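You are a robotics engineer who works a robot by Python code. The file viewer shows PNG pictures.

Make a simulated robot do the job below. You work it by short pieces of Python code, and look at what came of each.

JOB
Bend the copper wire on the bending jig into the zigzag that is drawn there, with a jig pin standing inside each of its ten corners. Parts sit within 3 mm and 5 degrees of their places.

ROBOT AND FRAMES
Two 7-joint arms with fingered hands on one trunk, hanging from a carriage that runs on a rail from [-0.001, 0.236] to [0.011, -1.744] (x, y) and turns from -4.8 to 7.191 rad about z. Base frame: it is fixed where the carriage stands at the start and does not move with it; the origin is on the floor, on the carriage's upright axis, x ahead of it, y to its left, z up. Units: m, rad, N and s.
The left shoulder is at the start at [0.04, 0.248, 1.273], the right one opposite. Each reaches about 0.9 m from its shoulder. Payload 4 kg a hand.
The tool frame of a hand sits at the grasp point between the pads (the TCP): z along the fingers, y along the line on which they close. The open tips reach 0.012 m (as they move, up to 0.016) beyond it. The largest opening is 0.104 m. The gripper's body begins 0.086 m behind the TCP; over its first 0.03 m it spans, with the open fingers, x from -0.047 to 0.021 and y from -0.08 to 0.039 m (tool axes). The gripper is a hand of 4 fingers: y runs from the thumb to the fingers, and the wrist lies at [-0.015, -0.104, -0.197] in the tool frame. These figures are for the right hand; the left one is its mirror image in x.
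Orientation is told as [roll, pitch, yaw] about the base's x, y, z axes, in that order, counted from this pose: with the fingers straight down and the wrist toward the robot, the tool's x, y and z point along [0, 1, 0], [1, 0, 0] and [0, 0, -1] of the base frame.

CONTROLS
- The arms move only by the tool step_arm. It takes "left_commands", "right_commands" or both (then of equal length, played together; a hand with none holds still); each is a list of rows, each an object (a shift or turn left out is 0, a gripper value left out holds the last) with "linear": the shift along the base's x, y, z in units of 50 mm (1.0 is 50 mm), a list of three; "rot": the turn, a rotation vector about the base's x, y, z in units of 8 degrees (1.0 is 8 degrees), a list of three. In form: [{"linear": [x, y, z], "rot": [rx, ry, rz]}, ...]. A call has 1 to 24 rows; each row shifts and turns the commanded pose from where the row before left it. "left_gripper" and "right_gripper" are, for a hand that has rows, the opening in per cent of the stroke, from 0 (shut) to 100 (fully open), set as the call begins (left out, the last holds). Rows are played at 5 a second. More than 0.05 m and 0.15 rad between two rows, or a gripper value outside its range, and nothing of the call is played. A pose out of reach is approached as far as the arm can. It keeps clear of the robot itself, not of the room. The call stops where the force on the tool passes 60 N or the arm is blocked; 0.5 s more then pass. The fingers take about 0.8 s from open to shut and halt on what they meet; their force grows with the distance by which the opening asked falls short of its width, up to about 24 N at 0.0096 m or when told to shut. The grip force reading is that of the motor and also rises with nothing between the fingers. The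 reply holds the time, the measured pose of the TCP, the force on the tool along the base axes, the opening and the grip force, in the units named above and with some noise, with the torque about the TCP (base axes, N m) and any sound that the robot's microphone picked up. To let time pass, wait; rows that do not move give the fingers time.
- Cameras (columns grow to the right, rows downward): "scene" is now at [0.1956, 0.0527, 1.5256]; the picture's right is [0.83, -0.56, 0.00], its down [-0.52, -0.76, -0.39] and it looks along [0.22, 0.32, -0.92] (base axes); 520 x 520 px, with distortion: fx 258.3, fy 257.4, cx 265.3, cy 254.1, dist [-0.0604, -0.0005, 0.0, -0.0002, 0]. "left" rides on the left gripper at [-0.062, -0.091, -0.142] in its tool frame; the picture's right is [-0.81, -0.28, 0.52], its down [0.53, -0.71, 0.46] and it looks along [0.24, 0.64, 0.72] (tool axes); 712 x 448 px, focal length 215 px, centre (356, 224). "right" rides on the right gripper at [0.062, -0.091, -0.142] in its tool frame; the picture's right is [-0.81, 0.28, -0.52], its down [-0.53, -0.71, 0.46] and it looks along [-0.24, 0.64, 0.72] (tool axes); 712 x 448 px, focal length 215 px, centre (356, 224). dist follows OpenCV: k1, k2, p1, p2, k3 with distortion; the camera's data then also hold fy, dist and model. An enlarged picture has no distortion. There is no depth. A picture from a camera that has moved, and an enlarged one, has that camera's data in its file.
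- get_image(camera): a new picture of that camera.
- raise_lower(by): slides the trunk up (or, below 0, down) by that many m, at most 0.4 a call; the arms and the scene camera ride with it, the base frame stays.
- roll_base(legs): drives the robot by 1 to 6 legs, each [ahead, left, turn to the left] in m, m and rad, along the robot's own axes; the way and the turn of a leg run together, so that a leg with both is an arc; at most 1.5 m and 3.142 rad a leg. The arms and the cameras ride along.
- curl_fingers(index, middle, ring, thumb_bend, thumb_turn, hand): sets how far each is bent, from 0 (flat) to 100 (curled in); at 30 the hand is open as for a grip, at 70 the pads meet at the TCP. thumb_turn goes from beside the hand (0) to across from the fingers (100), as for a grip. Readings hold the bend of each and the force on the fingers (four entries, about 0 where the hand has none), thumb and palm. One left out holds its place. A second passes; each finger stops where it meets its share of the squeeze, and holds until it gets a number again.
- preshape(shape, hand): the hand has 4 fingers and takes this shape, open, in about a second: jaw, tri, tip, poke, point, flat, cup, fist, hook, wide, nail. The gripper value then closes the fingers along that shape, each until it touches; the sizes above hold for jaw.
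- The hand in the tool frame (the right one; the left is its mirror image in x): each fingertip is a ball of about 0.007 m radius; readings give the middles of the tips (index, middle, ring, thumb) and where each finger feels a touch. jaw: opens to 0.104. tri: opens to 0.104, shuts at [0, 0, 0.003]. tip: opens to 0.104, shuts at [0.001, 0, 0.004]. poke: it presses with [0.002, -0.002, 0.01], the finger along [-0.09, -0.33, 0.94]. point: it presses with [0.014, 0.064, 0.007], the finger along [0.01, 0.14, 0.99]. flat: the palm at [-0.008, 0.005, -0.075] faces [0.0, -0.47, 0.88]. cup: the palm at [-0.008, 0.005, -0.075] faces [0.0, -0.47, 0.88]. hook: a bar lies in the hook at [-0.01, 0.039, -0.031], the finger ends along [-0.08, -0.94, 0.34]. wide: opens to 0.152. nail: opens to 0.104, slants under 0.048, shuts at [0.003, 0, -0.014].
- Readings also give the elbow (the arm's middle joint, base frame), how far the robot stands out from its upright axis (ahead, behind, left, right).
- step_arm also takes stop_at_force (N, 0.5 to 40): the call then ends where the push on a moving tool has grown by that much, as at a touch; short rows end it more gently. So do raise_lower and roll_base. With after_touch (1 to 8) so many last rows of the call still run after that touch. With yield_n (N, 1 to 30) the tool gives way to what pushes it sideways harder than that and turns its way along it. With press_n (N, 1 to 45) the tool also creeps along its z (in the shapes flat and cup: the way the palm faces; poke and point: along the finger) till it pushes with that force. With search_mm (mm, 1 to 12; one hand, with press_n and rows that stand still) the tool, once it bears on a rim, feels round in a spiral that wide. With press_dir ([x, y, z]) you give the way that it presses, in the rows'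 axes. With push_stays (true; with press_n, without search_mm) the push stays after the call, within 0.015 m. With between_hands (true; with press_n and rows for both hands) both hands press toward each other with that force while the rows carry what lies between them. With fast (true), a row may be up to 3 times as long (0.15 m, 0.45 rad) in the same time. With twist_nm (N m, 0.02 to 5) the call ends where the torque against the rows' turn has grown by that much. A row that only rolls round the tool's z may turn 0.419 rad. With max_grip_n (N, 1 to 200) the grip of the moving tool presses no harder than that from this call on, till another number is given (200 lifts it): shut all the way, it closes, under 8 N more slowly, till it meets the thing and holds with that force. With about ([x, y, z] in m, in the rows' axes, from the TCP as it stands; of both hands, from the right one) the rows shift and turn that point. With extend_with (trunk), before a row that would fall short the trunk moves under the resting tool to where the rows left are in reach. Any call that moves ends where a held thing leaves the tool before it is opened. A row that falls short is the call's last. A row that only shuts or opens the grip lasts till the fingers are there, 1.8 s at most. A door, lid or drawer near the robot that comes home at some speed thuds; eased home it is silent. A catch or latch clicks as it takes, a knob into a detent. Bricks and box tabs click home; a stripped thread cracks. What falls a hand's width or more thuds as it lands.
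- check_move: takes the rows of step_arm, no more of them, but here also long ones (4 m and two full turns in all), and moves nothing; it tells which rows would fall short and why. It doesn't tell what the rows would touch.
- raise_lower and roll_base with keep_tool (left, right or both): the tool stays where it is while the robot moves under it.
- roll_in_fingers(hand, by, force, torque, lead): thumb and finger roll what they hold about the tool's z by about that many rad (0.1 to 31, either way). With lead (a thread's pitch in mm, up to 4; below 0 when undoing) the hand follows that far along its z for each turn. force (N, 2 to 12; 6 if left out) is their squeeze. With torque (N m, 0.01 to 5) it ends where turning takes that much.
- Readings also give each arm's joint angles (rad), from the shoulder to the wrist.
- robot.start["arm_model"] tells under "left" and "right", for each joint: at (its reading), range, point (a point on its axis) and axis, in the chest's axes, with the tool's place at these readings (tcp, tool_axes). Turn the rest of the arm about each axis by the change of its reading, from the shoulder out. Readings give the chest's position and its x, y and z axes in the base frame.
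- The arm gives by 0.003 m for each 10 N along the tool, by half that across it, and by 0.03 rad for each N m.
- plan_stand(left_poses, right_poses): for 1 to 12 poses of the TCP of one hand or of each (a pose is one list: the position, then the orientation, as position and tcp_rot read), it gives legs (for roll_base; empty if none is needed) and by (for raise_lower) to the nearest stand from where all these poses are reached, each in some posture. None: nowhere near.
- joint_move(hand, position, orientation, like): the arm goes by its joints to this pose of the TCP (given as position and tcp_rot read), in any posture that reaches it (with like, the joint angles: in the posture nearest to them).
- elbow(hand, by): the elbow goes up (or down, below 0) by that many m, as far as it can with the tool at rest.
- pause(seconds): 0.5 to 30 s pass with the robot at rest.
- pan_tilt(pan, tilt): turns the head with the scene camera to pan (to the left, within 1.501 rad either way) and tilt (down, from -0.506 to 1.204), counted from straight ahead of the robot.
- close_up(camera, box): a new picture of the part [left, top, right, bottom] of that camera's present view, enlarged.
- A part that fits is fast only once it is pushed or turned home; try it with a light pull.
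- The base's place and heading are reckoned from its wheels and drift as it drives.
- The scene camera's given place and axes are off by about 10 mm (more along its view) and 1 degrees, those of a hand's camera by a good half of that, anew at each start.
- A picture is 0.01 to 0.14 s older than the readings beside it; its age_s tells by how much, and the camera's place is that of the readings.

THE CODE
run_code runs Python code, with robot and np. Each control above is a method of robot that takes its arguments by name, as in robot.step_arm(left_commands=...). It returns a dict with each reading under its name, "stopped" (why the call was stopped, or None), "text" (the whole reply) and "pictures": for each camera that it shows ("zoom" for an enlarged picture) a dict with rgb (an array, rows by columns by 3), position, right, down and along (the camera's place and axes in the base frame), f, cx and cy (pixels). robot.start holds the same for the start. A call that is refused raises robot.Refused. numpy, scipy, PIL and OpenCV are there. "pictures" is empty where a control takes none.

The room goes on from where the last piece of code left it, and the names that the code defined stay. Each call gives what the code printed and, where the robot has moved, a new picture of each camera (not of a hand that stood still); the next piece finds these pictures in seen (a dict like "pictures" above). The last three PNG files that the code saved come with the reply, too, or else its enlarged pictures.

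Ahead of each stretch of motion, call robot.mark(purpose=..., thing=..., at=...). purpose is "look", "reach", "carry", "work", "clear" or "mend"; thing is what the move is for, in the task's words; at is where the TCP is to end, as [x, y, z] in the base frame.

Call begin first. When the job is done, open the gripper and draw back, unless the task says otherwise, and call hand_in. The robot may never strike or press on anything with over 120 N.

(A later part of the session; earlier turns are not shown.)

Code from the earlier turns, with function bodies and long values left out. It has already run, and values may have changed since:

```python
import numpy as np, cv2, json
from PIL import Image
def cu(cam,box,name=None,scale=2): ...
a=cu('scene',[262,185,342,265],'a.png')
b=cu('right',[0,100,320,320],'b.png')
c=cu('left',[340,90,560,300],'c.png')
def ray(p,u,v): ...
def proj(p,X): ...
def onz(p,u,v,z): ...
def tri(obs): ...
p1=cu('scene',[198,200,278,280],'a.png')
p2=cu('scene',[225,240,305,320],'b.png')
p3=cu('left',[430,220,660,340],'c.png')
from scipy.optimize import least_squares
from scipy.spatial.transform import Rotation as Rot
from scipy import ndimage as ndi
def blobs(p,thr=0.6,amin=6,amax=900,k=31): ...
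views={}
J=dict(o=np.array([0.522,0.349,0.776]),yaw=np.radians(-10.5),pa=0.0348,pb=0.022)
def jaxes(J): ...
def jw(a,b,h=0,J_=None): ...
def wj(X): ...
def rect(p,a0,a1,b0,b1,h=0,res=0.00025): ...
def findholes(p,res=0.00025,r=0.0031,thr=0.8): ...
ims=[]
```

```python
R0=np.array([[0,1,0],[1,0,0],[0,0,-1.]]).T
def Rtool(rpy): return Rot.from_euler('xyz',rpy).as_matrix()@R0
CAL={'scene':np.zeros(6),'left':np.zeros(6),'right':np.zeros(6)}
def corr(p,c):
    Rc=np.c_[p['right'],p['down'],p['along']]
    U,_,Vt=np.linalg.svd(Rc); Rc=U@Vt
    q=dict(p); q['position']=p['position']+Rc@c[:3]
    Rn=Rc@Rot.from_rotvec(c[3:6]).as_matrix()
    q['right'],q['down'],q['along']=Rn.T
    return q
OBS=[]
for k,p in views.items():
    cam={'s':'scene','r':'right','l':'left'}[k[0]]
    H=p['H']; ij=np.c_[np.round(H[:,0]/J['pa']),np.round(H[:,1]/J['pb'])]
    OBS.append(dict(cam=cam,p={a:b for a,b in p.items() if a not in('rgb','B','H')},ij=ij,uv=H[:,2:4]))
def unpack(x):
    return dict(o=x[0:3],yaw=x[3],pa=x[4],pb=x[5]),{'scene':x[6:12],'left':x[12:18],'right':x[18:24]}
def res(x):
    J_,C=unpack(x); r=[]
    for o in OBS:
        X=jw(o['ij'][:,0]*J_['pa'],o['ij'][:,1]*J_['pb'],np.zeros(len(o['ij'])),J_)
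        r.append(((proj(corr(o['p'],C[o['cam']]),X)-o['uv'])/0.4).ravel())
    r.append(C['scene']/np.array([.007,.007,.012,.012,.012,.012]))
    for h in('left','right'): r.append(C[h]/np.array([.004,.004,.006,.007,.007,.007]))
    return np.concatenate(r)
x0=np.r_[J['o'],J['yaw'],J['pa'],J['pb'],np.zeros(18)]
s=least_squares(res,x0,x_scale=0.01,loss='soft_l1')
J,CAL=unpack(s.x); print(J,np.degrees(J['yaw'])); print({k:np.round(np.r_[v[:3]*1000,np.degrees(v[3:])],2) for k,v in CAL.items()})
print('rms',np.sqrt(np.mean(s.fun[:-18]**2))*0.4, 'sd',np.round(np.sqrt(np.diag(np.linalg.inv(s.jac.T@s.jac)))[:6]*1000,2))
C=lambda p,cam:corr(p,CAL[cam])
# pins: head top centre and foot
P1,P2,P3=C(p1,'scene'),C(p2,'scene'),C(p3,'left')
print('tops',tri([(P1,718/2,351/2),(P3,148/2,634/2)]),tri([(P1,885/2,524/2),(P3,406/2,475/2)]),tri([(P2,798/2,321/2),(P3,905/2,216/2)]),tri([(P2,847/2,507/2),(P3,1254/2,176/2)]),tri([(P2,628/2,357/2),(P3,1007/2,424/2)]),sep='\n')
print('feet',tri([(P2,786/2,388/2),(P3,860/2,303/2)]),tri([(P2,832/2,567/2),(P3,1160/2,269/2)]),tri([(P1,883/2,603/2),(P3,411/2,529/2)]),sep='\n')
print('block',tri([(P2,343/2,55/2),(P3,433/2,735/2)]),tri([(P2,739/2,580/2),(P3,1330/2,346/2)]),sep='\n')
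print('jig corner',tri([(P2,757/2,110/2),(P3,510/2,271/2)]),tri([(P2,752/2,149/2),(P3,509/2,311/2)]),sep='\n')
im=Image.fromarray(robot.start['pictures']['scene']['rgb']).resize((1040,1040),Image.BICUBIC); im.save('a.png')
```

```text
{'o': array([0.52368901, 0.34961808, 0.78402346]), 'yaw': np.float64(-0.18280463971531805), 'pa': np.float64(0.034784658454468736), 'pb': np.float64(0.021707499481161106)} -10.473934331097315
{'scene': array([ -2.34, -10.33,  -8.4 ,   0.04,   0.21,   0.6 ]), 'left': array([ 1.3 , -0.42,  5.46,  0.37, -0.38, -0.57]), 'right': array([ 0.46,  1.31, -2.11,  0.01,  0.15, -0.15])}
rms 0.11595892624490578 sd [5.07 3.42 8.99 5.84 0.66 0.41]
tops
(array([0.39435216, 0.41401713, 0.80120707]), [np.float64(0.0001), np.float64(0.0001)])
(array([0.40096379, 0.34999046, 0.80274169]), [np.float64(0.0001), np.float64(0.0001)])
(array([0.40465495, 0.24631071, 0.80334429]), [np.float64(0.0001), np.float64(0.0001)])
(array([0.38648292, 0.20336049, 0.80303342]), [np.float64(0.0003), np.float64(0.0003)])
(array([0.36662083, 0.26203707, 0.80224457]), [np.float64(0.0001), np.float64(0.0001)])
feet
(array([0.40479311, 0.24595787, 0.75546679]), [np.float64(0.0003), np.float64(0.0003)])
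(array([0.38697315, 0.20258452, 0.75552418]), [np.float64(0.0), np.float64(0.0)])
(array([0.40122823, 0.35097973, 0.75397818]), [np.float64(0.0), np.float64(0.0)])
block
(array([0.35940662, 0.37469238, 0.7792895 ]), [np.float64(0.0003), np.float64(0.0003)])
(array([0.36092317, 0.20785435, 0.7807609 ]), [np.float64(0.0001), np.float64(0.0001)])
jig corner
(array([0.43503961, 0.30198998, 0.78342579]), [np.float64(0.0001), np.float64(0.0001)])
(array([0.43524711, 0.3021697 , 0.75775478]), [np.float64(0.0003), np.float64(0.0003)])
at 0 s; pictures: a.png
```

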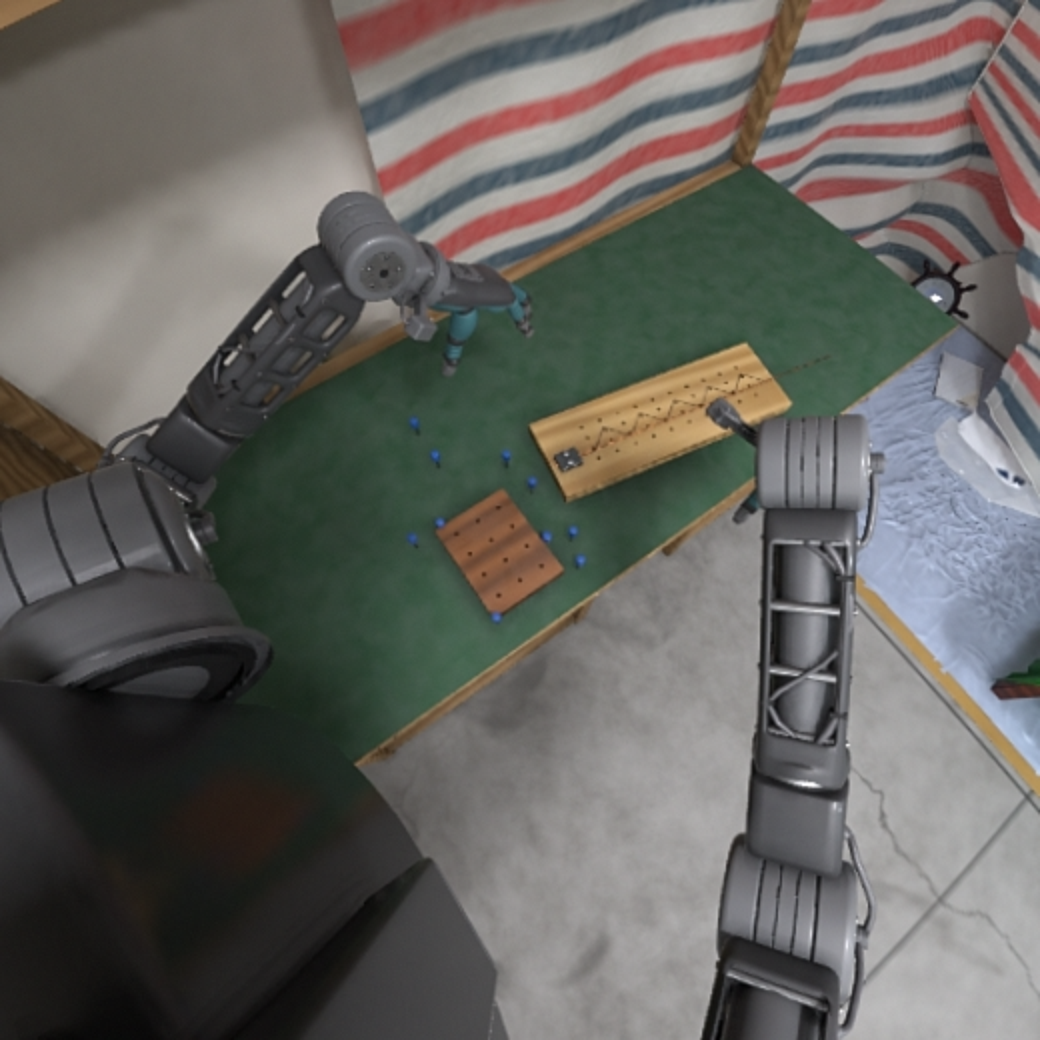

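```python
def projd(p,X):
    d=np.atleast_2d(X)-p['position']; z=d@p['along']; x=(d@p['right'])/z; y=(d@p['down'])/z
    if 'dist' in p:
        k1,k2,q1,q2,k3=p['dist']; r2=x*x+y*y; f=1+k1*r2+k2*r2*r2+k3*r2**3
        x,y=x*f+2*q1*x*y+q2*(r2+2*x*x),y*f+q1*(r2+2*y*y)+2*q2*x*y
    uv=np.c_[p['cx']+p['f']*x,p['cy']+p.get('fy',p['f'])*y]; uv[z<0.02]=-10
    return uv
def topview(p,x0,x1,y0,y1,z,res,grid=0.1):
    A,B=np.meshgrid(np.arange(x0,x1,res),np.arange(y1,y0,-res))
    uv=projd(p,np.c_[A.ravel(),B.ravel(),np.full(A.size,z)])
    im=cv2.remap(p['rgb'],uv[:,0].reshape(A.shape).astype(np.float32),uv[:,1].reshape(A.shape).astype(np.float32),cv2.INTER_CUBIC)
    if grid:
        for x in np.arange(np.ceil(x0/grid)*grid,x1,grid):
            for y in np.arange(np.ceil(y0/grid)*grid,y1,grid):
                cv2.circle(im,(int((x-x0)/res),int((y1-y)/res)),1,(255,255,0),-1)
            cv2.putText(im,'%.1f'%x,(int((x-x0)/res)-10,12),0,0.4,(255,255,0))
        for y in np.arange(np.ceil(y0/grid)*grid,y1,grid): cv2.putText(im,'%.1f'%y,(0,int((y1-y)/res)),0,0.4,(255,255,0))
    return im
S=C(robot.start['pictures']['scene'],'scene')
Image.fromarray(topview(S,-0.3,1.5,-0.2,1.1,0.757,0.0015)).save('a.png')
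tops=[(P1,118,135),(P1,256,353),(P1,718,351),(P1,885,524),(P1,289,791),(P1,102,888),(P2,628,357),(P2,798,321),(P2,847,507),(P2,302,877)]
PIN=np.array([onz(p,u/2,v/2,0.8028) for p,u,v in tops]); print(np.round(PIN,4))
print('block',[np.round(onz(p,u/2,v/2,0.780),3) for p,u,v in [(P1,692,575),(P1,257,851),(P2,739,580)]])
HOLE=[jw(k*J['pa'],(k%2)*J['pb']) for k in range(10)]; print(np.round(HOLE,4))
poses=[[*HOLE[9][:2],0.82,0,0,0.3],[*HOLE[9][:2],0.87,0,0,0.3],[0.89,0.27,0.795,0,0,0.3],[*PIN[0][:2],0.8,0,0,1.2],[*PIN[5][:2],0.8,0,0,1.2],[*PIN[9][:2],0.8,0,0,1.2],[*PIN[8][:2],0.8,0,0,1.0]]
print('right',robot.plan_stand(right_poses=poses))
print('left',robot.plan_stand(left_poses=[p[:5]+[-0.3] for p in poses]))
print('both',robot.plan_stand(left_poses=[p[:5]+[-0.3] for p in poses[:2]+poses[3:]],right_poses=[poses[2]]))
```

```text
[[0.3019 0.5539 0.8028]
 [0.2986 0.4786 0.8028]
 [0.394  0.4132 0.8028]
 [0.401  0.35   0.8028]
 [0.2451 0.3727 0.8028]
 [0.1966 0.3766 0.8028]
 [0.3666 0.2619 0.8028]
 [0.4047 0.2464 0.8028]
 [0.3868 0.2034 0.8028]
 [0.2373 0.2037 0.8028]]
block [array([0.359, 0.375, 0.78 ]), array([0.232, 0.373, 0.78 ]), array([0.361, 0.208, 0.78 ])]
[[0.5237 0.3496 0.784 ]
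 [0.5618 0.3646 0.784 ]
 [0.5921 0.337  0.784 ]
 [0.6303 0.352  0.784 ]
 [0.6605 0.3243 0.784 ]
 [0.6987 0.3393 0.784 ]
 [0.7289 0.3117 0.784 ]
 [0.7671 0.3267 0.784 ]
 [0.7973 0.299  0.784 ]
 [0.8355 0.3141 0.784 ]]
right {'stopped': None, 'text': 'legs: [[-0.0009, 0.15, 0.0], [0.0, 0.0, 1.571]]\nby: 0.0', 'legs': [[-0.0009, 0.15, 0.0], [0.0, 0.0, 1.571]], 'by': 0.0, 'pictures': {}}
left {'stopped': None, 'text': 'legs: [[-0.0014, 0.2297, 0.0], [0.0, 0.0, -1.047]]\nby: 0.0', 'legs': [[-0.0014, 0.2297, 0.0], [0.0, 0.0, -1.047]], 'by': 0.0, 'pictures': {}}
both {'stopped': None, 'text': 'legs: None\nby: None', 'legs': None, 'by': None, 'pictures': {}}
at 0 s; pictures: scene, a.png
```

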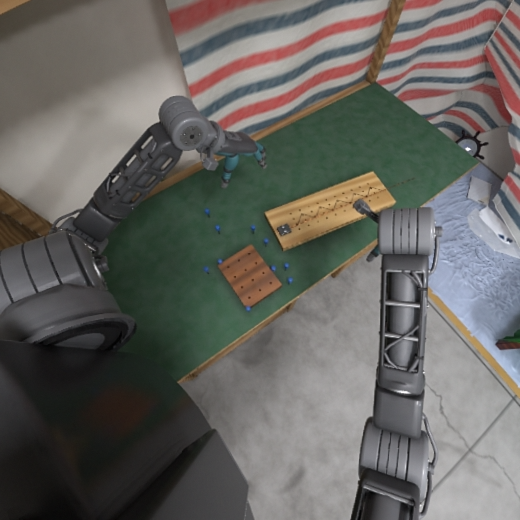

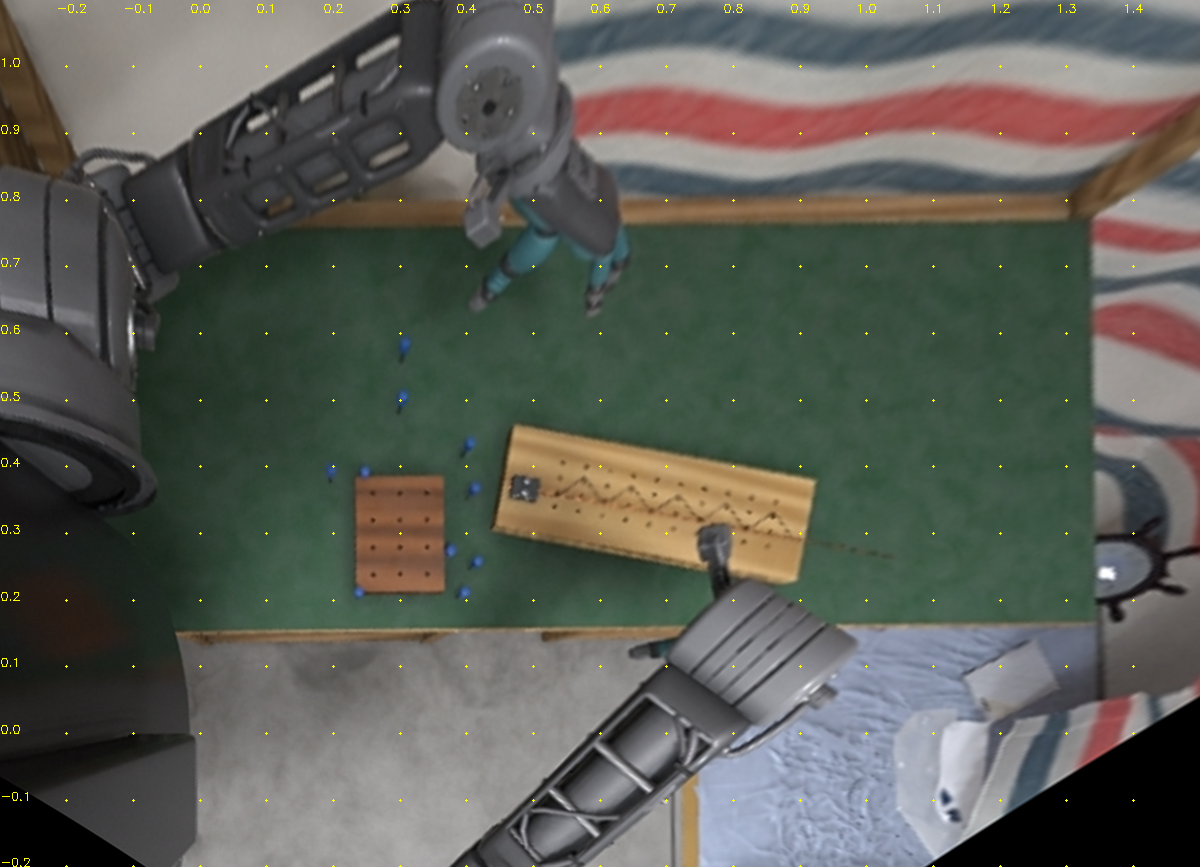

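```python
AM=robot.start['arm_model']
def fk(q,hand='right'):
    m=AM[hand]; R=np.eye(3); t=np.zeros(3); pts=[];axs=[]
    for i in range(7):
        p=R@np.array(m['point'][i])+t; a=R@np.array(m['axis'][i]); a/=np.linalg.norm(a)
        pts.append(p);axs.append(a)
        Ri=Rot.from_rotvec(a*(q[i]-m['at'][i])).as_matrix()
        R=Ri@R; t=Ri@(t-p)+p
    return R@np.array(m['tcp'])+t,R@np.array(m['tool_axes']).T,np.array(pts),np.array(axs)
LIM=np.array(AM['right']['range'])
def ik(pos,Rw,stand,q0):
    y0,th,zc=stand; Rc=Rot.from_euler('z',th).as_matrix()
    pl=Rc.T@(np.array(pos)-[0,y0,zc]); Rl=Rc.T@Rw
    mid=LIM.mean(1); half=(LIM[:,1]-LIM[:,0])/2
    def f(q):
        p,R,_,_=fk(q)
        return np.r_[(p-pl)*100,Rot.from_matrix(R@Rl.T).as_rotvec()*20,0.3*((q-mid)/half)**3,0.02*(q-q0)]
    s=least_squares(f,np.clip(q0,LIM[:,0]+.01,LIM[:,1]-.01),bounds=(LIM[:,0],LIM[:,1]))
    p,R,pts,_=fk(s.x)
    return s.x,np.linalg.norm(p-pl),np.min(np.minimum(s.x-LIM[:,0],LIM[:,1]-s.x)),Rc@pts[3]+[0,y0,zc]
q0=np.array([0.2,0.7,-0.5,1.8,-0.6,-1.3,0.0])
for stand in [(0.05,np.radians(85),1.272),(0.12,np.radians(85),1.272),(0.08,np.radians(85),1.22)]:
    print(stand)
    for nm,pos,yaw in [('h0',HOLE[0]+[0,0,.03],20),('h9',HOLE[9]+[0,0,.02],15),('h9up',HOLE[9]+[0,0,.07],15),('h9',HOLE[9]+[0,0,.02],50),('push',[0.87,0.27,0.795],15),('p0',PIN[0],70),('p5',PIN[5],70),('p9',PIN[9],60),('p9',PIN[9],20),('p8',PIN[8],40),('p3',PIN[3],20)]:
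        q,e,m,el=ik(pos,Rtool([0,0,np.radians(yaw)]),stand,q0)
        print(' ',nm,yaw,np.round(q,2),round(e,4),round(m,2),np.round(el,2))
u=[projd(S,PIN[i]-[0,0,0.015])[0] for i in (4,9,6,5)]
zs=[cu('scene',[int(a-20),int(b-20),int(a+20),int(b+20)]) for a,b in u]
Image.fromarray(np.vstack([np.hstack([z['rgb'] for z in zs[:2]]),np.hstack([z['rgb'] for z in zs[2:]])])).save('a.png')
zl=cu('left',[500,370,620,448],'b.png',1)
```

```text
(0.05, np.float64(1.4835298641951802), 1.272)
  h0 20 [-0.42  0.27  0.34  2.09 -0.16 -1.39  0.99] 0.0 0.42 [ 0.34 -0.04  0.98]
  h9 15 [ 0.03  0.55  0.82  1.19  0.11 -1.03  0.4 ] 0.0 0.95 [0.44 0.08 1.01]
  h9up 15 [ 0.01  0.58  0.83  1.31  0.14 -1.16  0.4 ] 0.0 0.85 [0.45 0.07 1.01]
  h9 50 [-0.04  0.66  0.85  1.06  0.7  -0.97 -0.43] 0.0 1.03 [0.47 0.06 1.03]
  push 15 [ 0.04  0.6   0.92  1.07  0.16 -0.95  0.25] 0.0 1.0 [0.45 0.08 1.02]
  p0 70 [ 0.36  0.77 -0.81  1.8   0.21 -1.17  1.13] 0.0 0.72 [0.47 0.16 1.05]
  p5 70 [-0.28  0.55 -0.62  2.25 -0.31 -1.37  1.08] 0.0 0.27 [0.4  0.   0.99]
  p9 60 [-0.41  1.06 -1.03  2.48 -0.57 -1.51  1.82] 0.0001 0.04 [ 0.51 -0.01  1.1 ]
  p9 20 [-0.84  0.3  -0.52  2.4  -0.84 -1.63  1.7 ] 0.0001 0.12 [ 0.31 -0.15  1.04]
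  p8 40 [-0.13  1.53 -1.22  2.46 -0.25 -1.38  2.39] 0.0001 0.05 [0.57 0.05 1.23]
  p3 20 [-0.46  0.2   0.02  2.2  -0.41 -1.5   1.21] 0.0 0.31 [ 0.31 -0.05  0.97]
(0.12, np.float64(1.4835298641951802), 1.272)
  h0 20 [-0.62  0.16  0.46  2.22 -0.12 -1.28  0.92] 0.0 0.29 [ 0.3  -0.03  1.  ]
  h9 15 [-0.06  0.46  1.01  1.31  0.15 -1.05  0.23] 0.0 0.87 [0.42 0.12 0.99]
  h9up 15 [-0.07  0.49  1.03  1.43  0.17 -1.18  0.23] 0.0 0.83 [0.43 0.12 1.  ]
  h9 50 [-0.13  0.58  1.06  1.15  0.72 -1.05 -0.57] 0.0 0.96 [0.45 0.1  1.02]
  push 15 [-0.05  0.53  1.12  1.16  0.22 -0.97  0.08] 0.0 0.93 [0.44 0.12 1.01]
  p0 70 [ 0.17  0.9  -0.76  2.01  0.14 -1.19  1.23] 0.0 0.5 [0.49 0.18 1.06]
  p5 70 [-0.33  0.77 -0.79  2.37 -0.39 -1.4   1.34] 0.0 0.15 [0.45 0.06 1.03]
  p9 60 [-0.47  1.13 -1.23  2.48 -0.77 -1.55  1.99] 0.0001 0.03 [0.52 0.05 1.12]
  p9 20 [-0.89  0.6  -0.71  2.44 -0.81 -1.73  2.03] 0.0001 0.08 [ 0.4  -0.08  1.08]
  p8 40 [-0.19  1.57 -1.41  2.48 -0.47 -1.42  2.56] 0.0001 0.04 [0.57 0.11 1.24]
  p3 20 [-0.72  0.21  0.07  2.34 -0.41 -1.41  1.27] 0.0 0.17 [ 0.3  -0.05  1.01]
(0.08, np.float64(1.4835298641951802), 1.22)
  h0 20 [-0.47  0.21  0.45  2.27 -0.11 -1.48  0.87] 0.0 0.24 [ 0.32 -0.03  0.93]
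  h9 15 [-0.03  0.54  0.93  1.37  0.15 -1.17  0.33] 0.0 0.83 [0.44 0.09 0.95]
  h9up 15 [-0.09  0.61  0.91  1.46  0.22 -1.29  0.38] 0.0 0.72 [0.46 0.08 0.97]
  h9 50 [-0.14  0.66  0.97  1.24  0.72 -1.11 -0.39] 0.0 0.9 [0.47 0.06 0.98]
  push 15 [-0.02  0.57  1.04  1.25  0.19 -1.1   0.18] 0.0 0.9 [0.45 0.09 0.96]
  p0 70 [ 0.5   0.97 -0.97  2.    0.32 -1.25  1.28] 0.0 0.51 [0.51 0.19 1.05]
  p5 70 [-0.4   0.5  -0.54  2.44 -0.36 -1.46  0.97] 0.0001 0.07 [ 0.38 -0.    0.94]
  p9 60 [-0.62  0.98 -1.02  2.51 -0.87 -1.6   1.79] 0.0273 0.0 [ 0.5  -0.03  1.05]
  p9 20 [-0.93  0.31 -0.61  2.51 -0.99 -1.71  1.69] 0.0101 0.0 [ 0.31 -0.14  1.01]
  p8 40 [-0.24  1.63 -1.25  2.51 -0.44 -1.4   2.54] 0.033 0.0 [0.58 0.08 1.21]
  p3 20 [-0.54  0.15  0.09  2.4  -0.41 -1.58  1.09] 0.0001 0.12 [ 0.29 -0.05  0.93]
at 0 s; pictures: a.png, b.png
```

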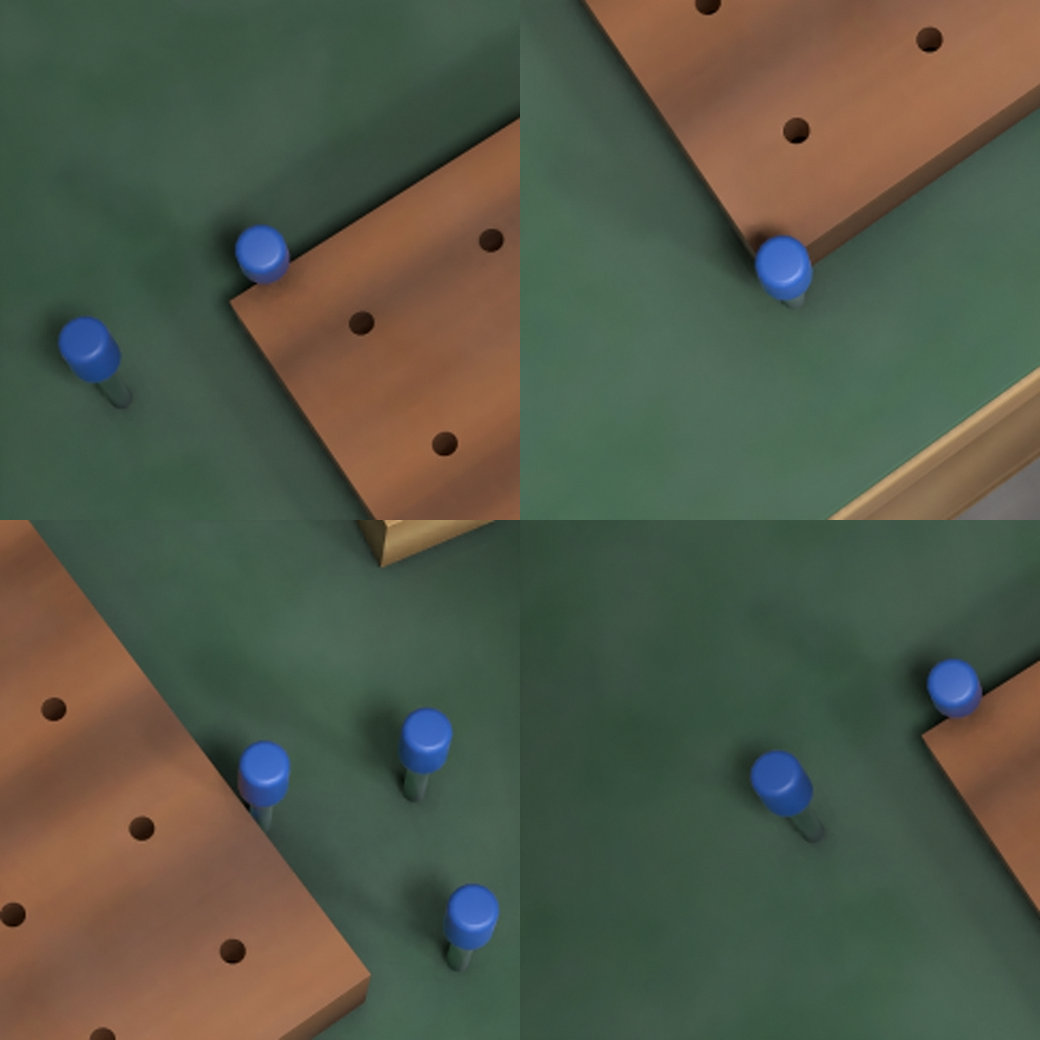

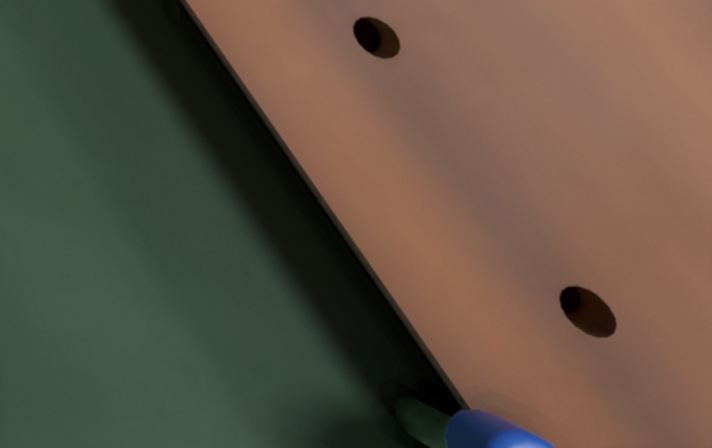

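```python
robot.mark(purpose='look',thing='free room on the left for turning to the table',at=[0.572,0.092,1.006])
r=robot.pan_tilt(pan=1.5,tilt=0.75)
print(r['text'][-400:])
p=r['pictures'].get('scene') or robot.get_image(camera='scene')['pictures']['scene']
print({k:v for k,v in p.items() if k!='rgb'})
Image.fromarray(p['rgb']).resize((1040,1040),Image.BICUBIC).save('a.png')
Image.fromarray(topview(C(p,'scene'),-0.9,0.9,-0.1,1.1,0.757,0.0015)).save('b.png')
pL=p
```

```text
-0.0594, 0.0017]]
right_joint angles: [0.775, -0.127, -0.827, 1.482, 0.009, -1.663, 0.836]
right_elbow: [0.2786, -0.1853, 1.0587]
trunk travel left (down, up): [-0.475, 0.288]
robot x, y, heading: [-0.0009, 0.0002, -0.001]
stands out: [0.647, 0.094, 0.549, 0.311]
chest position: [0.0003, -0.0004, 1.2722]
chest axes: [[1.0, 0.0, 0.0], [0.0, 1.0, 0.0], [0.0, 0.0, 1.0]]
head pan, tilt: [1.499, 0.75]
{'position': array([0.1667, 0.0938, 1.5596]), 'right': array([ 0.9975, -0.0711,  0.    ]), 'down': array([-0.0485, -0.6797, -0.7319]), 'along': array([ 0.052 ,  0.73  , -0.6815]), 'f': 258.3, 'cx': 265.3, 'cy': 254.1, 'fy': 257.4, 'dist': array([-0.0604, -0.0005,  0.    , -0.0002,  0.    ]), 'model': 'radial', 'age_s': 0.069}
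at 1 s; pictures: scene, a.png, b.png
```

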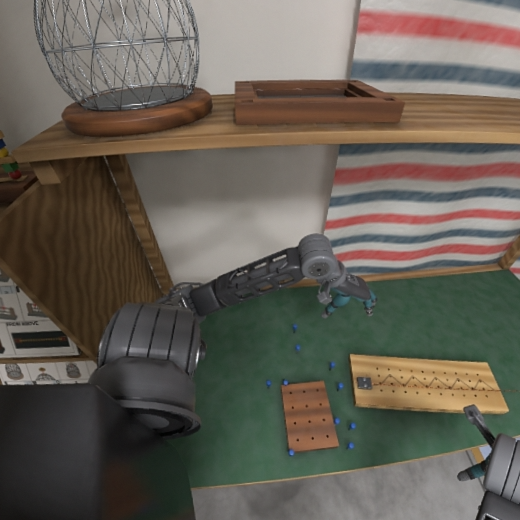

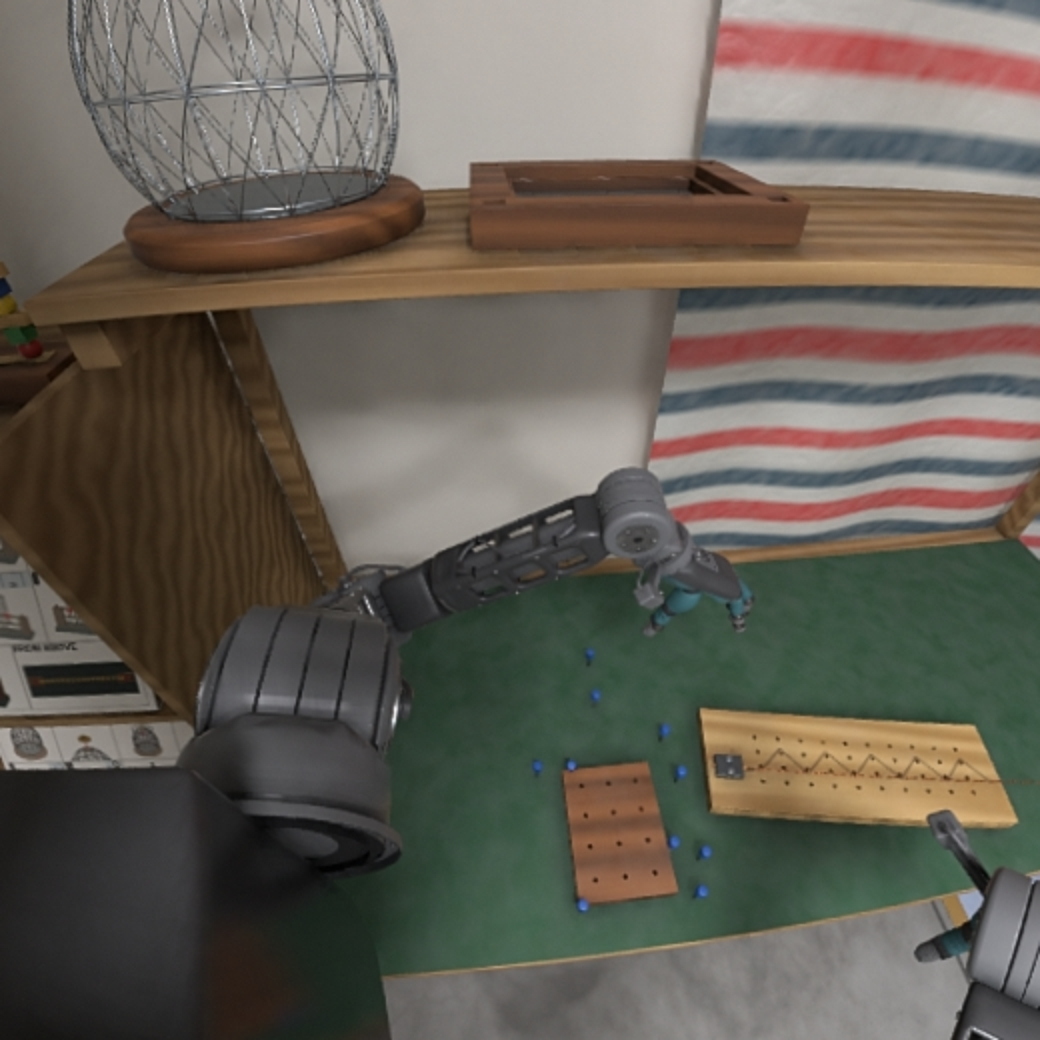

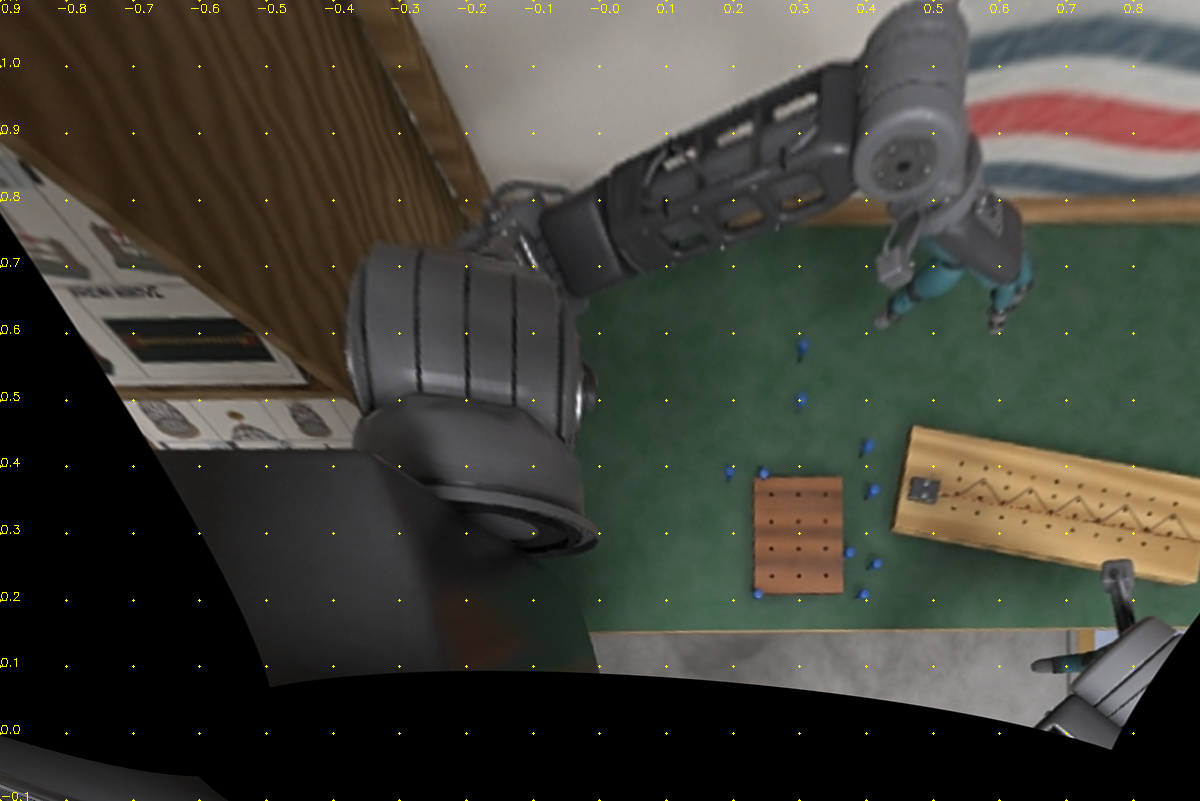

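```python
def undist(p,u,v):
    K=np.array([[p['f'],0,p['cx']],[0,p['fy'],p['cy']],[0,0,1]])
    x,y=cv2.undistortPointsIter(np.array([[[u,v]]],float),K,p['dist'],None,None,(3,50,1e-9))[0,0]
    d=p['along']+x*p['right']+y*p['down']; return d/np.linalg.norm(d)
SL=C(pL,'scene')
def onplane(p,u,v,ax,val):
    d=undist(p,u,v); return p['position']+d*(val-p['position'][ax])/d[ax]
for uv in [(345,585),(255,320),(325,590),(215,320)]: print('post',np.round(onplane(SL,uv[0]/2,uv[1]/2,1,0.765),3))
for xp in(-0.17,-0.2):
  for uv in [(0,515),(195,725),(0,442),(75,365),(25,303),(35,325),(125,243)]: print(xp,uv,np.round(onplane(SL,uv[0]/2,uv[1]/2,0,xp),3))
def ikl(pos,rpy,q0,w=0.02):
    L=np.array(AM['left']['range']); pl=np.array(pos)-[0,0,1.2722]; Rl=Rtool(rpy); mid=L.mean(1); half=(L[:,1]-L[:,0])/2
    def f(q):
        p,R,pts,_=fk(q,'left')
        return np.r_[(p-pl)*100,Rot.from_matrix(R@Rl.T).as_rotvec()*20,0.3*((q-mid)/half)**3,w*(q-q0)]
    s=least_squares(f,q0,bounds=(L[:,0],L[:,1])); p,R,pts,_=fk(s.x,'left')
    return np.round(s.x,2),round(np.linalg.norm(p-pl),4),np.round(pts[[3,5]]+[0,0,1.2722],3)
ql=np.array(robot.start['left_joint angles'])
for pos,rpy in [((0.36,0.08,1.0),(0,0,-0.7)),((0.36,0.10,0.93),(0,0,-0.6)),((0.33,0.12,0.93),(0,-0.4,-0.5)),((0.3,0.15,0.9),(0,-0.5,-0.4))]:
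    print(pos,rpy,ikl(pos,rpy,ql))
print(robot.check_move(left_commands=[{'linear':[-0.05/0.05,-0.35/0.05,-0.07/0.05],'rot':[0,0,-0.6/np.radians(8)]}],right_commands=[{'linear':[-0.2/0.05,-0.42/0.05,-0.05/0.05],'rot':[0,0,-0.6/np.radians(8)]}]))
```

```text
post [-0.156  0.765  0.768]
post [-0.14   0.765  1.31 ]
post [-0.199  0.765  0.756]
post [-0.192  0.765  1.314]
-0.17 (0, 515) [-0.17   0.353  1.355]
-0.17 (195, 725) [-0.17   0.348  1.054]
-0.17 (0, 442) [-0.17   0.388  1.389]
-0.17 (75, 365) [-0.17   0.486  1.394]
-0.17 (25, 303) [-0.17   0.474  1.451]
-0.17 (35, 325) [-0.17   0.472  1.435]
-0.17 (125, 243) [-0.17   0.62   1.449]
-0.2 (0, 515) [-0.2    0.376  1.335]
-0.2 (195, 725) [-0.2    0.371  1.008]
-0.2 (0, 442) [-0.2    0.414  1.373]
-0.2 (75, 365) [-0.2    0.521  1.378]
-0.2 (25, 303) [-0.2    0.508  1.44 ]
-0.2 (35, 325) [-0.2    0.505  1.422]
-0.2 (125, 243) [-0.2    0.667  1.438]
(0.36, 0.08, 1.0) (0, 0, -0.7) (array([ 0.96,  0.98, -1.26,  2.49,  0.76, -1.23,  0.78]), np.float64(0.0001), array([[0.213, 0.501, 1.162],
       [0.29 , 0.159, 1.197]]))
(0.36, 0.1, 0.93) (0, 0, -0.6) (array([ 0.56,  0.98, -1.1 ,  2.44,  0.5 , -1.19,  0.75]), np.float64(0.0001), array([[0.16 , 0.502, 1.106],
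       [0.282, 0.171, 1.127]]))
(0.33, 0.12, 0.93) (0, -0.4, -0.5) (array([-0.18,  1.11, -0.75,  2.51, -0.33, -0.71,  1.08]), np.float64(0.0154), array([[0.032, 0.53 , 1.108],
       [0.194, 0.221, 1.054]]))
(0.3, 0.15, 0.9) (0, -0.5, -0.4) (array([-0.12,  1.28, -1.08,  2.51, -0.9 , -0.86,  1.61]), np.float64(0.0013), array([[0.04 , 0.551, 1.151],
       [0.134, 0.237, 1.021]]))
{'stopped': None, 'text': 'right hand would fall short: row 1 (row 1: joint 4 at its end (1 is at the shoulder); short by 0.009 m and 0.017 rad; the last pose is in reach with the trunk moved by 0.05 m; with extend_with the robot looks for a place from which the rows are in reach)\nleft fingertips at the last pose, as now bent (base frame): [[0.401, 0.064, 0.931], [0.412, 0.077, 0.93], [0.422, 0.091, 0.934], [0.308, 0.135, 0.932]]\nright fingertips at the last pose, as now bent (base frame): [[0.422, -0.355, 0.953], [0.413, -0.37, 0.952], [0.403, -0.384, 0.956], [0.322, -0.294, 0.954]]', 'right hand would fall short': 'row 1 (row 1: joint 4 at its end (1 is at the shoulder); short by 0.009 m and 0.017 rad; the last pose is in reach with the trunk moved by 0.05 m; with extend_with the robot looks for a place from which the rows are in reach)', 'left fingertips at the last pose, as now bent (base frame)': [[0.401, 0.064, 0.931], [0.412, 0.077, 0.93], [0.422, 0.091, 0.934], [0.308, 0.135, 0.932]], 'right fingertips at the last pose, as now bent (base frame)': [[0.422, -0.355, 0.953], [0.413, -0.37, 0.952], [0.403, -0.384, 0.956], [0.322, -0.294, 0.954]], 'pictures': {}}
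at 1 s; pictures: scene
```

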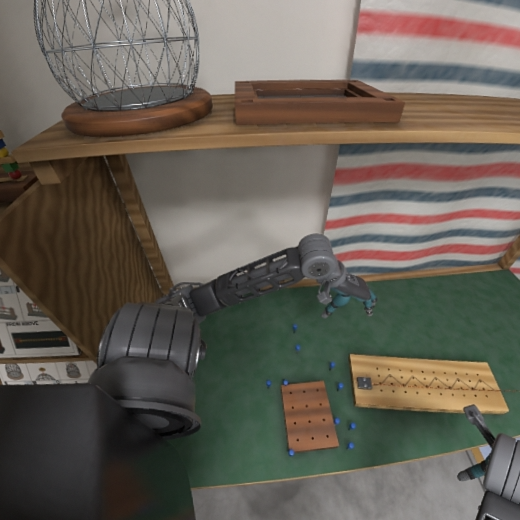

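```python
robot.mark(purpose='reach',thing='jig pins (take a stand facing the bending jig)',at=[0.01,0.2,1.006])
r=robot.roll_base(legs=[[0,-0.38,0],[0,0,np.radians(80)]])
print(r['text'])
```

```text
time_s: 7.2
left_position: [-0.3565, 0.1153, 1.0038]
left_tcp_rot: [-0.001, 0.0, 1.365]
left_contact_force: [-0.3, -0.2, 0.5]
left_torque: [0.01, 0.02, -0.01]
left_opening: 0.1037
left_gripper_force: 0.0
left_shape: jaw
left_bend: [30.0, 30.0, 30.0, 30.0, 97.0]
left_finger forces: [0.0, 0.1, 0.1, 0.1, 0.0, 0.0]
left_fingertips: [[-0.0057, 0.0569, 0.0034], [0.0117, 0.0589, 0.0046], [0.0274, 0.0601, -0.0002], [0.0, -0.0593, 0.0023]]
left_joint angles: [-0.335, 0.71, 0.579, 2.246, 0.871, -1.447, 0.086]
left_elbow: [-0.4628, -0.2933, 1.0444]
right_position: [0.0289, 0.2028, 1.0059]
right_tcp_rot: [0.0, 0.0, 1.368]
right_contact_force: [0.0, 0.2, 0.4]
right_torque: [-0.01, 0.03, 0.0]
right_opening: 0.1036
right_gripper_force: 0.1
right_shape: jaw
right_bend: [30.0, 30.0, 30.0, 30.0, 97.0]
right_finger forces: [0.0, 0.0, 0.0, 0.0, 0.0, 0.0]
right_fingertips: [[0.0058, 0.059, 0.0027], [-0.0106, 0.0589, 0.0035], [-0.0277, 0.0594, 0.0], [0.0003, -0.0594, 0.0017]]
right_joint angles: [0.775, -0.127, -0.827, 1.482, 0.009, -1.663, 0.836]
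right_elbow: [0.2389, -0.1364, 1.0626]
trunk travel left (down, up): [-0.475, 0.288]
robot x, y, heading: [0.0034, -0.3748, 1.36]
stands out: [0.647, 0.094, 0.549, 0.311]
chest position: [0.0031, -0.3745, 1.2731]
chest axes: [[0.203, 0.9792, 0.0001], [-0.9792, 0.203, -0.0001], [-0.0001, 0.0, 1.0]]
head pan, tilt: [1.499, 0.75]
at 7 s; pictures: scene, right, left
```

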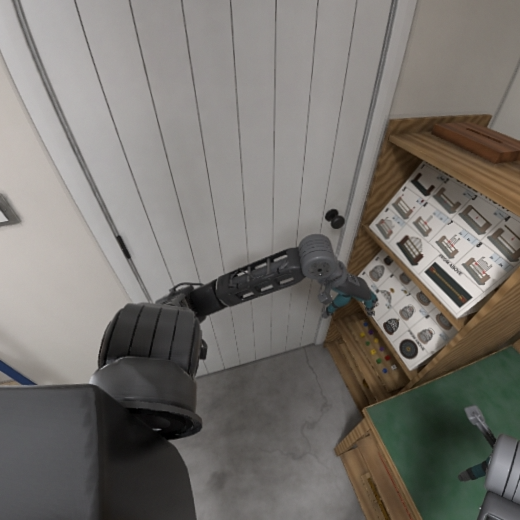

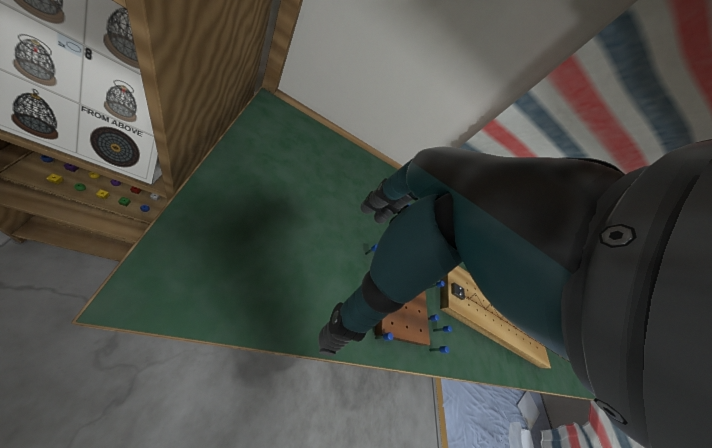

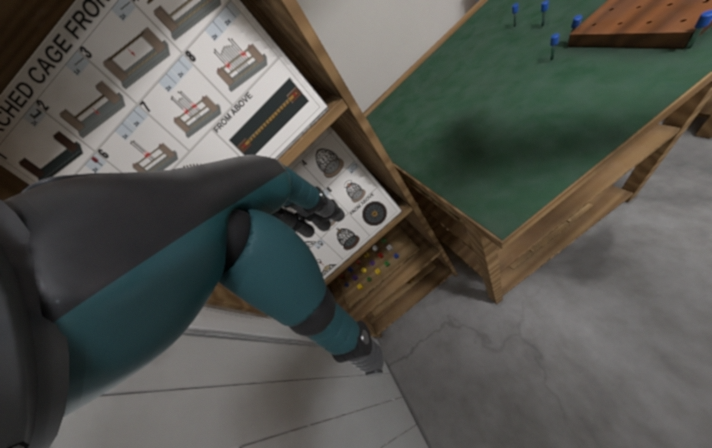

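```python
Rr=C(seen['right'],'right');Ll=C(seen['left'],'left');Ss=C(seen['scene'],'scene')
print('panel at table',onz(Rr,172,197,0.757),'table corner',onz(Rr,75,322,0.757),onz(Ll,501,241,0.757))
print('case on floor',onz(Ll,455,270,0),onz(Ll,378,337,0))
print('door wall',onplane(Ss,200,377,2,0),onplane(Ss,320,345,2,0))
D8=np.radians(8)
for tgt in [(-0.40,-0.17,0.85),(-0.36,-0.17,0.82)]:
    d=(np.array(tgt)-r['left_position'])/0.05
    print(robot.check_move(left_commands=[{'linear':list(d),'rot':[0,0,0]}])['text'])
th=1.36;Rc=Rot.from_euler('z',th).as_matrix()
for tgt in [(-0.40,-0.17,0.85),(-0.36,-0.17,0.82)]:
    pl=Rc.T@(np.array(tgt)-[0.003,-0.3748,0]); o=ikl(pl,(0,0,0),ql); print(pl,o,(Rc@o[2].T).T+[0,-0.375,0])
for y0 in (0.0,0.04):
  stand=(y0,1.36,1.272); print(stand)
  for nm,pos,yaw in [('h0',HOLE[0]+[0,0,.03],30),('h9',HOLE[9]+[0,0,.02],25),('h9up',HOLE[9]+[0,0,.07],25),('push',[0.89,0.33,0.795],25),('p0',PIN[0],70),('p5',PIN[5],70),('p9',PIN[9],70),('p9',PIN[9]+[0,0,.06],70),('p8',PIN[8],60),('p8',PIN[8]+[0,0,.06],60),('p7',PIN[7]+[0,0,.06],60),('p3',PIN[3],60)]:
        q,e,m,el=ik(pos,Rtool([0,0,np.radians(yaw)]),stand,np.array(r['right_joint angles']))
        print(' ',nm,yaw,np.round(q,2),round(e,4),round(m,2),np.round(el,2))
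```

```text
panel at table [-0.19374475  0.33509149  0.757     ] table corner [-0.18932584  0.14400069  0.757     ] [-0.19464658  0.14143735  0.757     ]
case on floor [-0.21148109  0.41369885  0.        ] [-7.36908421e-01  3.93334451e-01 -2.22044605e-16]
door wall [-0.75382818 -0.40503245  0.        ] [-0.74158315  0.37080454  0.        ]
every row is in reach
left fingertips at the last pose, as now bent (base frame): [[-0.383, -0.114, 0.847], [-0.399, -0.109, 0.846], [-0.416, -0.105, 0.85], [-0.413, -0.227, 0.848]]
every row is in reach
left fingertips at the last pose, as now bent (base frame): [[-0.343, -0.114, 0.817], [-0.359, -0.109, 0.816], [-0.376, -0.105, 0.82], [-0.373, -0.227, 0.818]]
[0.11594349 0.43693151 0.85      ] (array([-0.99, -0.27,  0.94,  2.39,  1.14, -1.11, -0.93]), np.float64(0.0001), array([[-0.218,  0.186,  1.083],
       [ 0.012,  0.452,  1.047]])) [[-0.22749685 -0.54925609  1.083     ]
 [-0.43948394 -0.26868975  1.047     ]]
[0.12431303 0.39781693 0.82      ] (array([-1.11, -0.24,  0.72,  2.4 ,  1.04, -0.91, -0.88]), np.float64(0.0001), array([[-0.237,  0.189,  1.11 ],
       [ 0.02 ,  0.413,  1.017]])) [[-0.23440597 -0.5672078   1.11      ]
 [-0.39967331 -0.26902714  1.017     ]]
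(0.0, 1.36, 1.272)
  h0 30 [ 0.16  1.18 -0.7   1.92  0.32 -1.25  1.67] 0.0 0.59 [ 0.55 -0.03  1.13]
  h9 25 [ 0.3   1.11 -0.47  0.98  0.76 -0.72  0.86] 0.0 0.94 [ 0.54 -0.    1.13]
  h9up 25 [ 0.33  1.27 -0.6   1.12  0.87 -0.76  0.95] 0.0 1.08 [ 0.56 -0.02  1.17]
  push 25 [ 0.79  0.82 -0.3   0.23  0.7  -0.58  0.23] 0.0011 0.2 [0.52 0.12 1.13]
  p0 70 [ 0.64  0.56 -1.    1.49  0.28 -1.1   1.03] 0.0 0.9 [0.44 0.14 1.05]
  p5 70 [-0.03  0.42 -0.7   2.06 -0.22 -1.36  0.95] 0.0 0.46 [ 0.37 -0.02  0.97]
  p9 70 [-0.2   1.01 -0.99  2.42 -0.36 -1.33  1.49] 0.0001 0.09 [ 0.5  -0.09  1.08]
  p9 70 [-0.48  0.78 -0.67  2.51 -0.4  -1.39  1.16] 0.0232 0.0 [ 0.44 -0.15  1.04]
  p8 60 [-0.02  1.48 -1.08  2.37 -0.18 -1.07  1.89] 0.0 0.14 [ 0.57 -0.07  1.22]
  p8 60 [-0.82  0.19  0.24  2.51  0.1  -1.11  0.36] 0.0071 0.0 [ 0.27 -0.23  1.03]
  p7 60 [-0.67  0.32  0.21  2.44  0.11 -1.2   0.45] 0.0001 0.07 [ 0.32 -0.2   1.01]
  p3 60 [ 0.12  1.12 -0.79  2.08  0.17 -1.1   1.4 ] 0.0 0.43 [ 0.54 -0.03  1.12]
(0.04, 1.36, 1.272)
  h0 30 [ 0.05  1.3  -0.7   2.02  0.31 -1.21  1.79] 0.0 0.49 [ 0.56 -0.01  1.17]
  h9 25 [ 0.22  1.29 -0.66  1.09  0.88 -0.61  1.02] 0.0 1.06 [0.56 0.01 1.17]
  h9up 25 [-0.05  0.95  0.25  1.22  0.58 -0.96  0.62] 0.0 1.05 [ 0.52 -0.01  1.09]
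  push 25 [ 0.44  0.93 -0.16  0.6   0.72 -0.67  0.37] 0.0 0.56 [0.53 0.08 1.11]
  p0 70 [ 0.55  0.64 -0.97  1.65  0.24 -1.14  1.07] 0.0 0.86 [0.45 0.15 1.05]
  p5 70 [-0.15  0.46 -0.69  2.16 -0.28 -1.36  0.97] 0.0 0.36 [ 0.37 -0.02  0.97]
  p9 70 [-0.24  1.09 -1.09  2.46 -0.47 -1.34  1.6 ] 0.0001 0.05 [ 0.52 -0.06  1.1 ]
  p9 70 [-0.52  0.9  -0.83  2.51 -0.61 -1.39  1.37] 0.0347 0.0 [ 0.47 -0.11  1.07]
  p8 60 [-0.03  1.55 -1.2   2.41 -0.31 -1.07  2.02] 0.0 0.1 [ 0.57 -0.03  1.24]
  p8 60 [-0.11  1.73 -1.06  2.51 -0.26 -1.    2.09] 0.0208 0.0 [ 0.57 -0.02  1.29]
  p7 60 [-0.8   0.18  0.3   2.51  0.15 -1.12  0.31] 0.0001 0.0 [ 0.27 -0.19  1.03]
  p3 60 [ 0.05  1.24 -0.83  2.17  0.11 -1.07  1.52] 0.0 0.34 [ 0.55 -0.01  1.15]
at 7 s; pictures: scene
```

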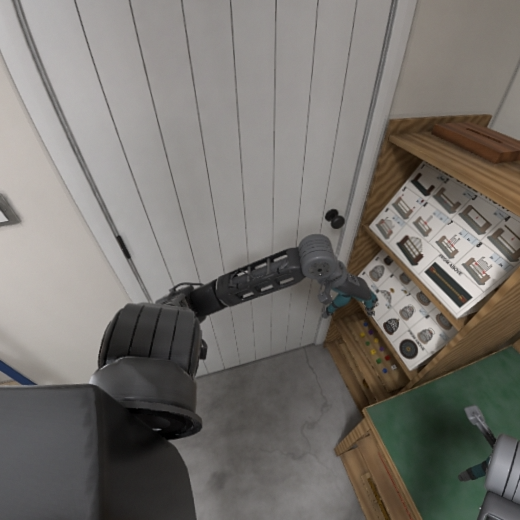

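```python
ST={'r':r}
def upd(r):
    ST['r']=r; return r
def pose(h='right',r=None):
    r=r or ST['r']; return np.array(r[h+'_position']),Rtool(r[h+'_tcp_rot'])
def rows_from(P,Rs,p0,R_0):
    rows=[]
    for p,R in zip(P,Rs):
        rows.append({'linear':[float(v) for v in (p-p0)/0.05],'rot':[float(v) for v in Rot.from_matrix(R@R_0.T).as_rotvec()/D8]}); p0,R_0=p,R
    return rows
def line(h,p1,R1,n):
    p0,Ra=pose(h); s=np.arange(1,n+1)/n; s=0.5*s+0.5*(3*s*s-2*s**3)
    rv=Rot.from_matrix(R1@Ra.T).as_rotvec()
    return rows_from([p0+(np.array(p1)-p0)*t for t in s],[Rot.from_rotvec(rv*t).as_matrix()@Ra for t in s],p0,Ra)
def brief(r,h='right'):
    print('t',r['time_s'],'stop',r['stopped'],'pos',r[h+'_position'],'rot',r[h+'_tcp_rot'],'F',r[h+'_contact_force'],'T',r[h+'_torque'],'open',r[h+'_opening'],'grip',r[h+'_gripper_force'],'ff',r[h+'_finger forces'],'chest',r['chest position'][2])
    ex={k:v for k,v in r.items() if k not in robot.start and k!='pictures'}
    if ex: print('  extra',ex)
L=line('left',[-0.42,-0.18,0.86],pose('left')[1],11)
Rr_=line('right',[0.405,0.345-0.385,0.885],Rtool([0,0,np.radians(55)]),11)
print(max(np.linalg.norm(x['linear']) for x in Rr_))
Rr_=line('right',[0.405,0.345-0.385,0.885],Rtool([0,0,np.radians(55)]),13);L=line('left',[-0.42,-0.18,0.86],pose('left')[1],13)
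print(robot.check_move(left_commands=L,right_commands=Rr_)['text'])
```

```text
1.0521270220919816
every row is in reach
left fingertips at the last pose, as now bent (base frame): [[-0.403, -0.124, 0.857], [-0.419, -0.119, 0.856], [-0.436, -0.115, 0.86], [-0.433, -0.237, 0.858]]
right fingertips at the last pose, as now bent (base frame): [[0.433, 0.012, 0.882], [0.447, 0.003, 0.881], [0.461, -0.007, 0.885], [0.37, -0.088, 0.883]]
at 7 s; pictures: scene
```

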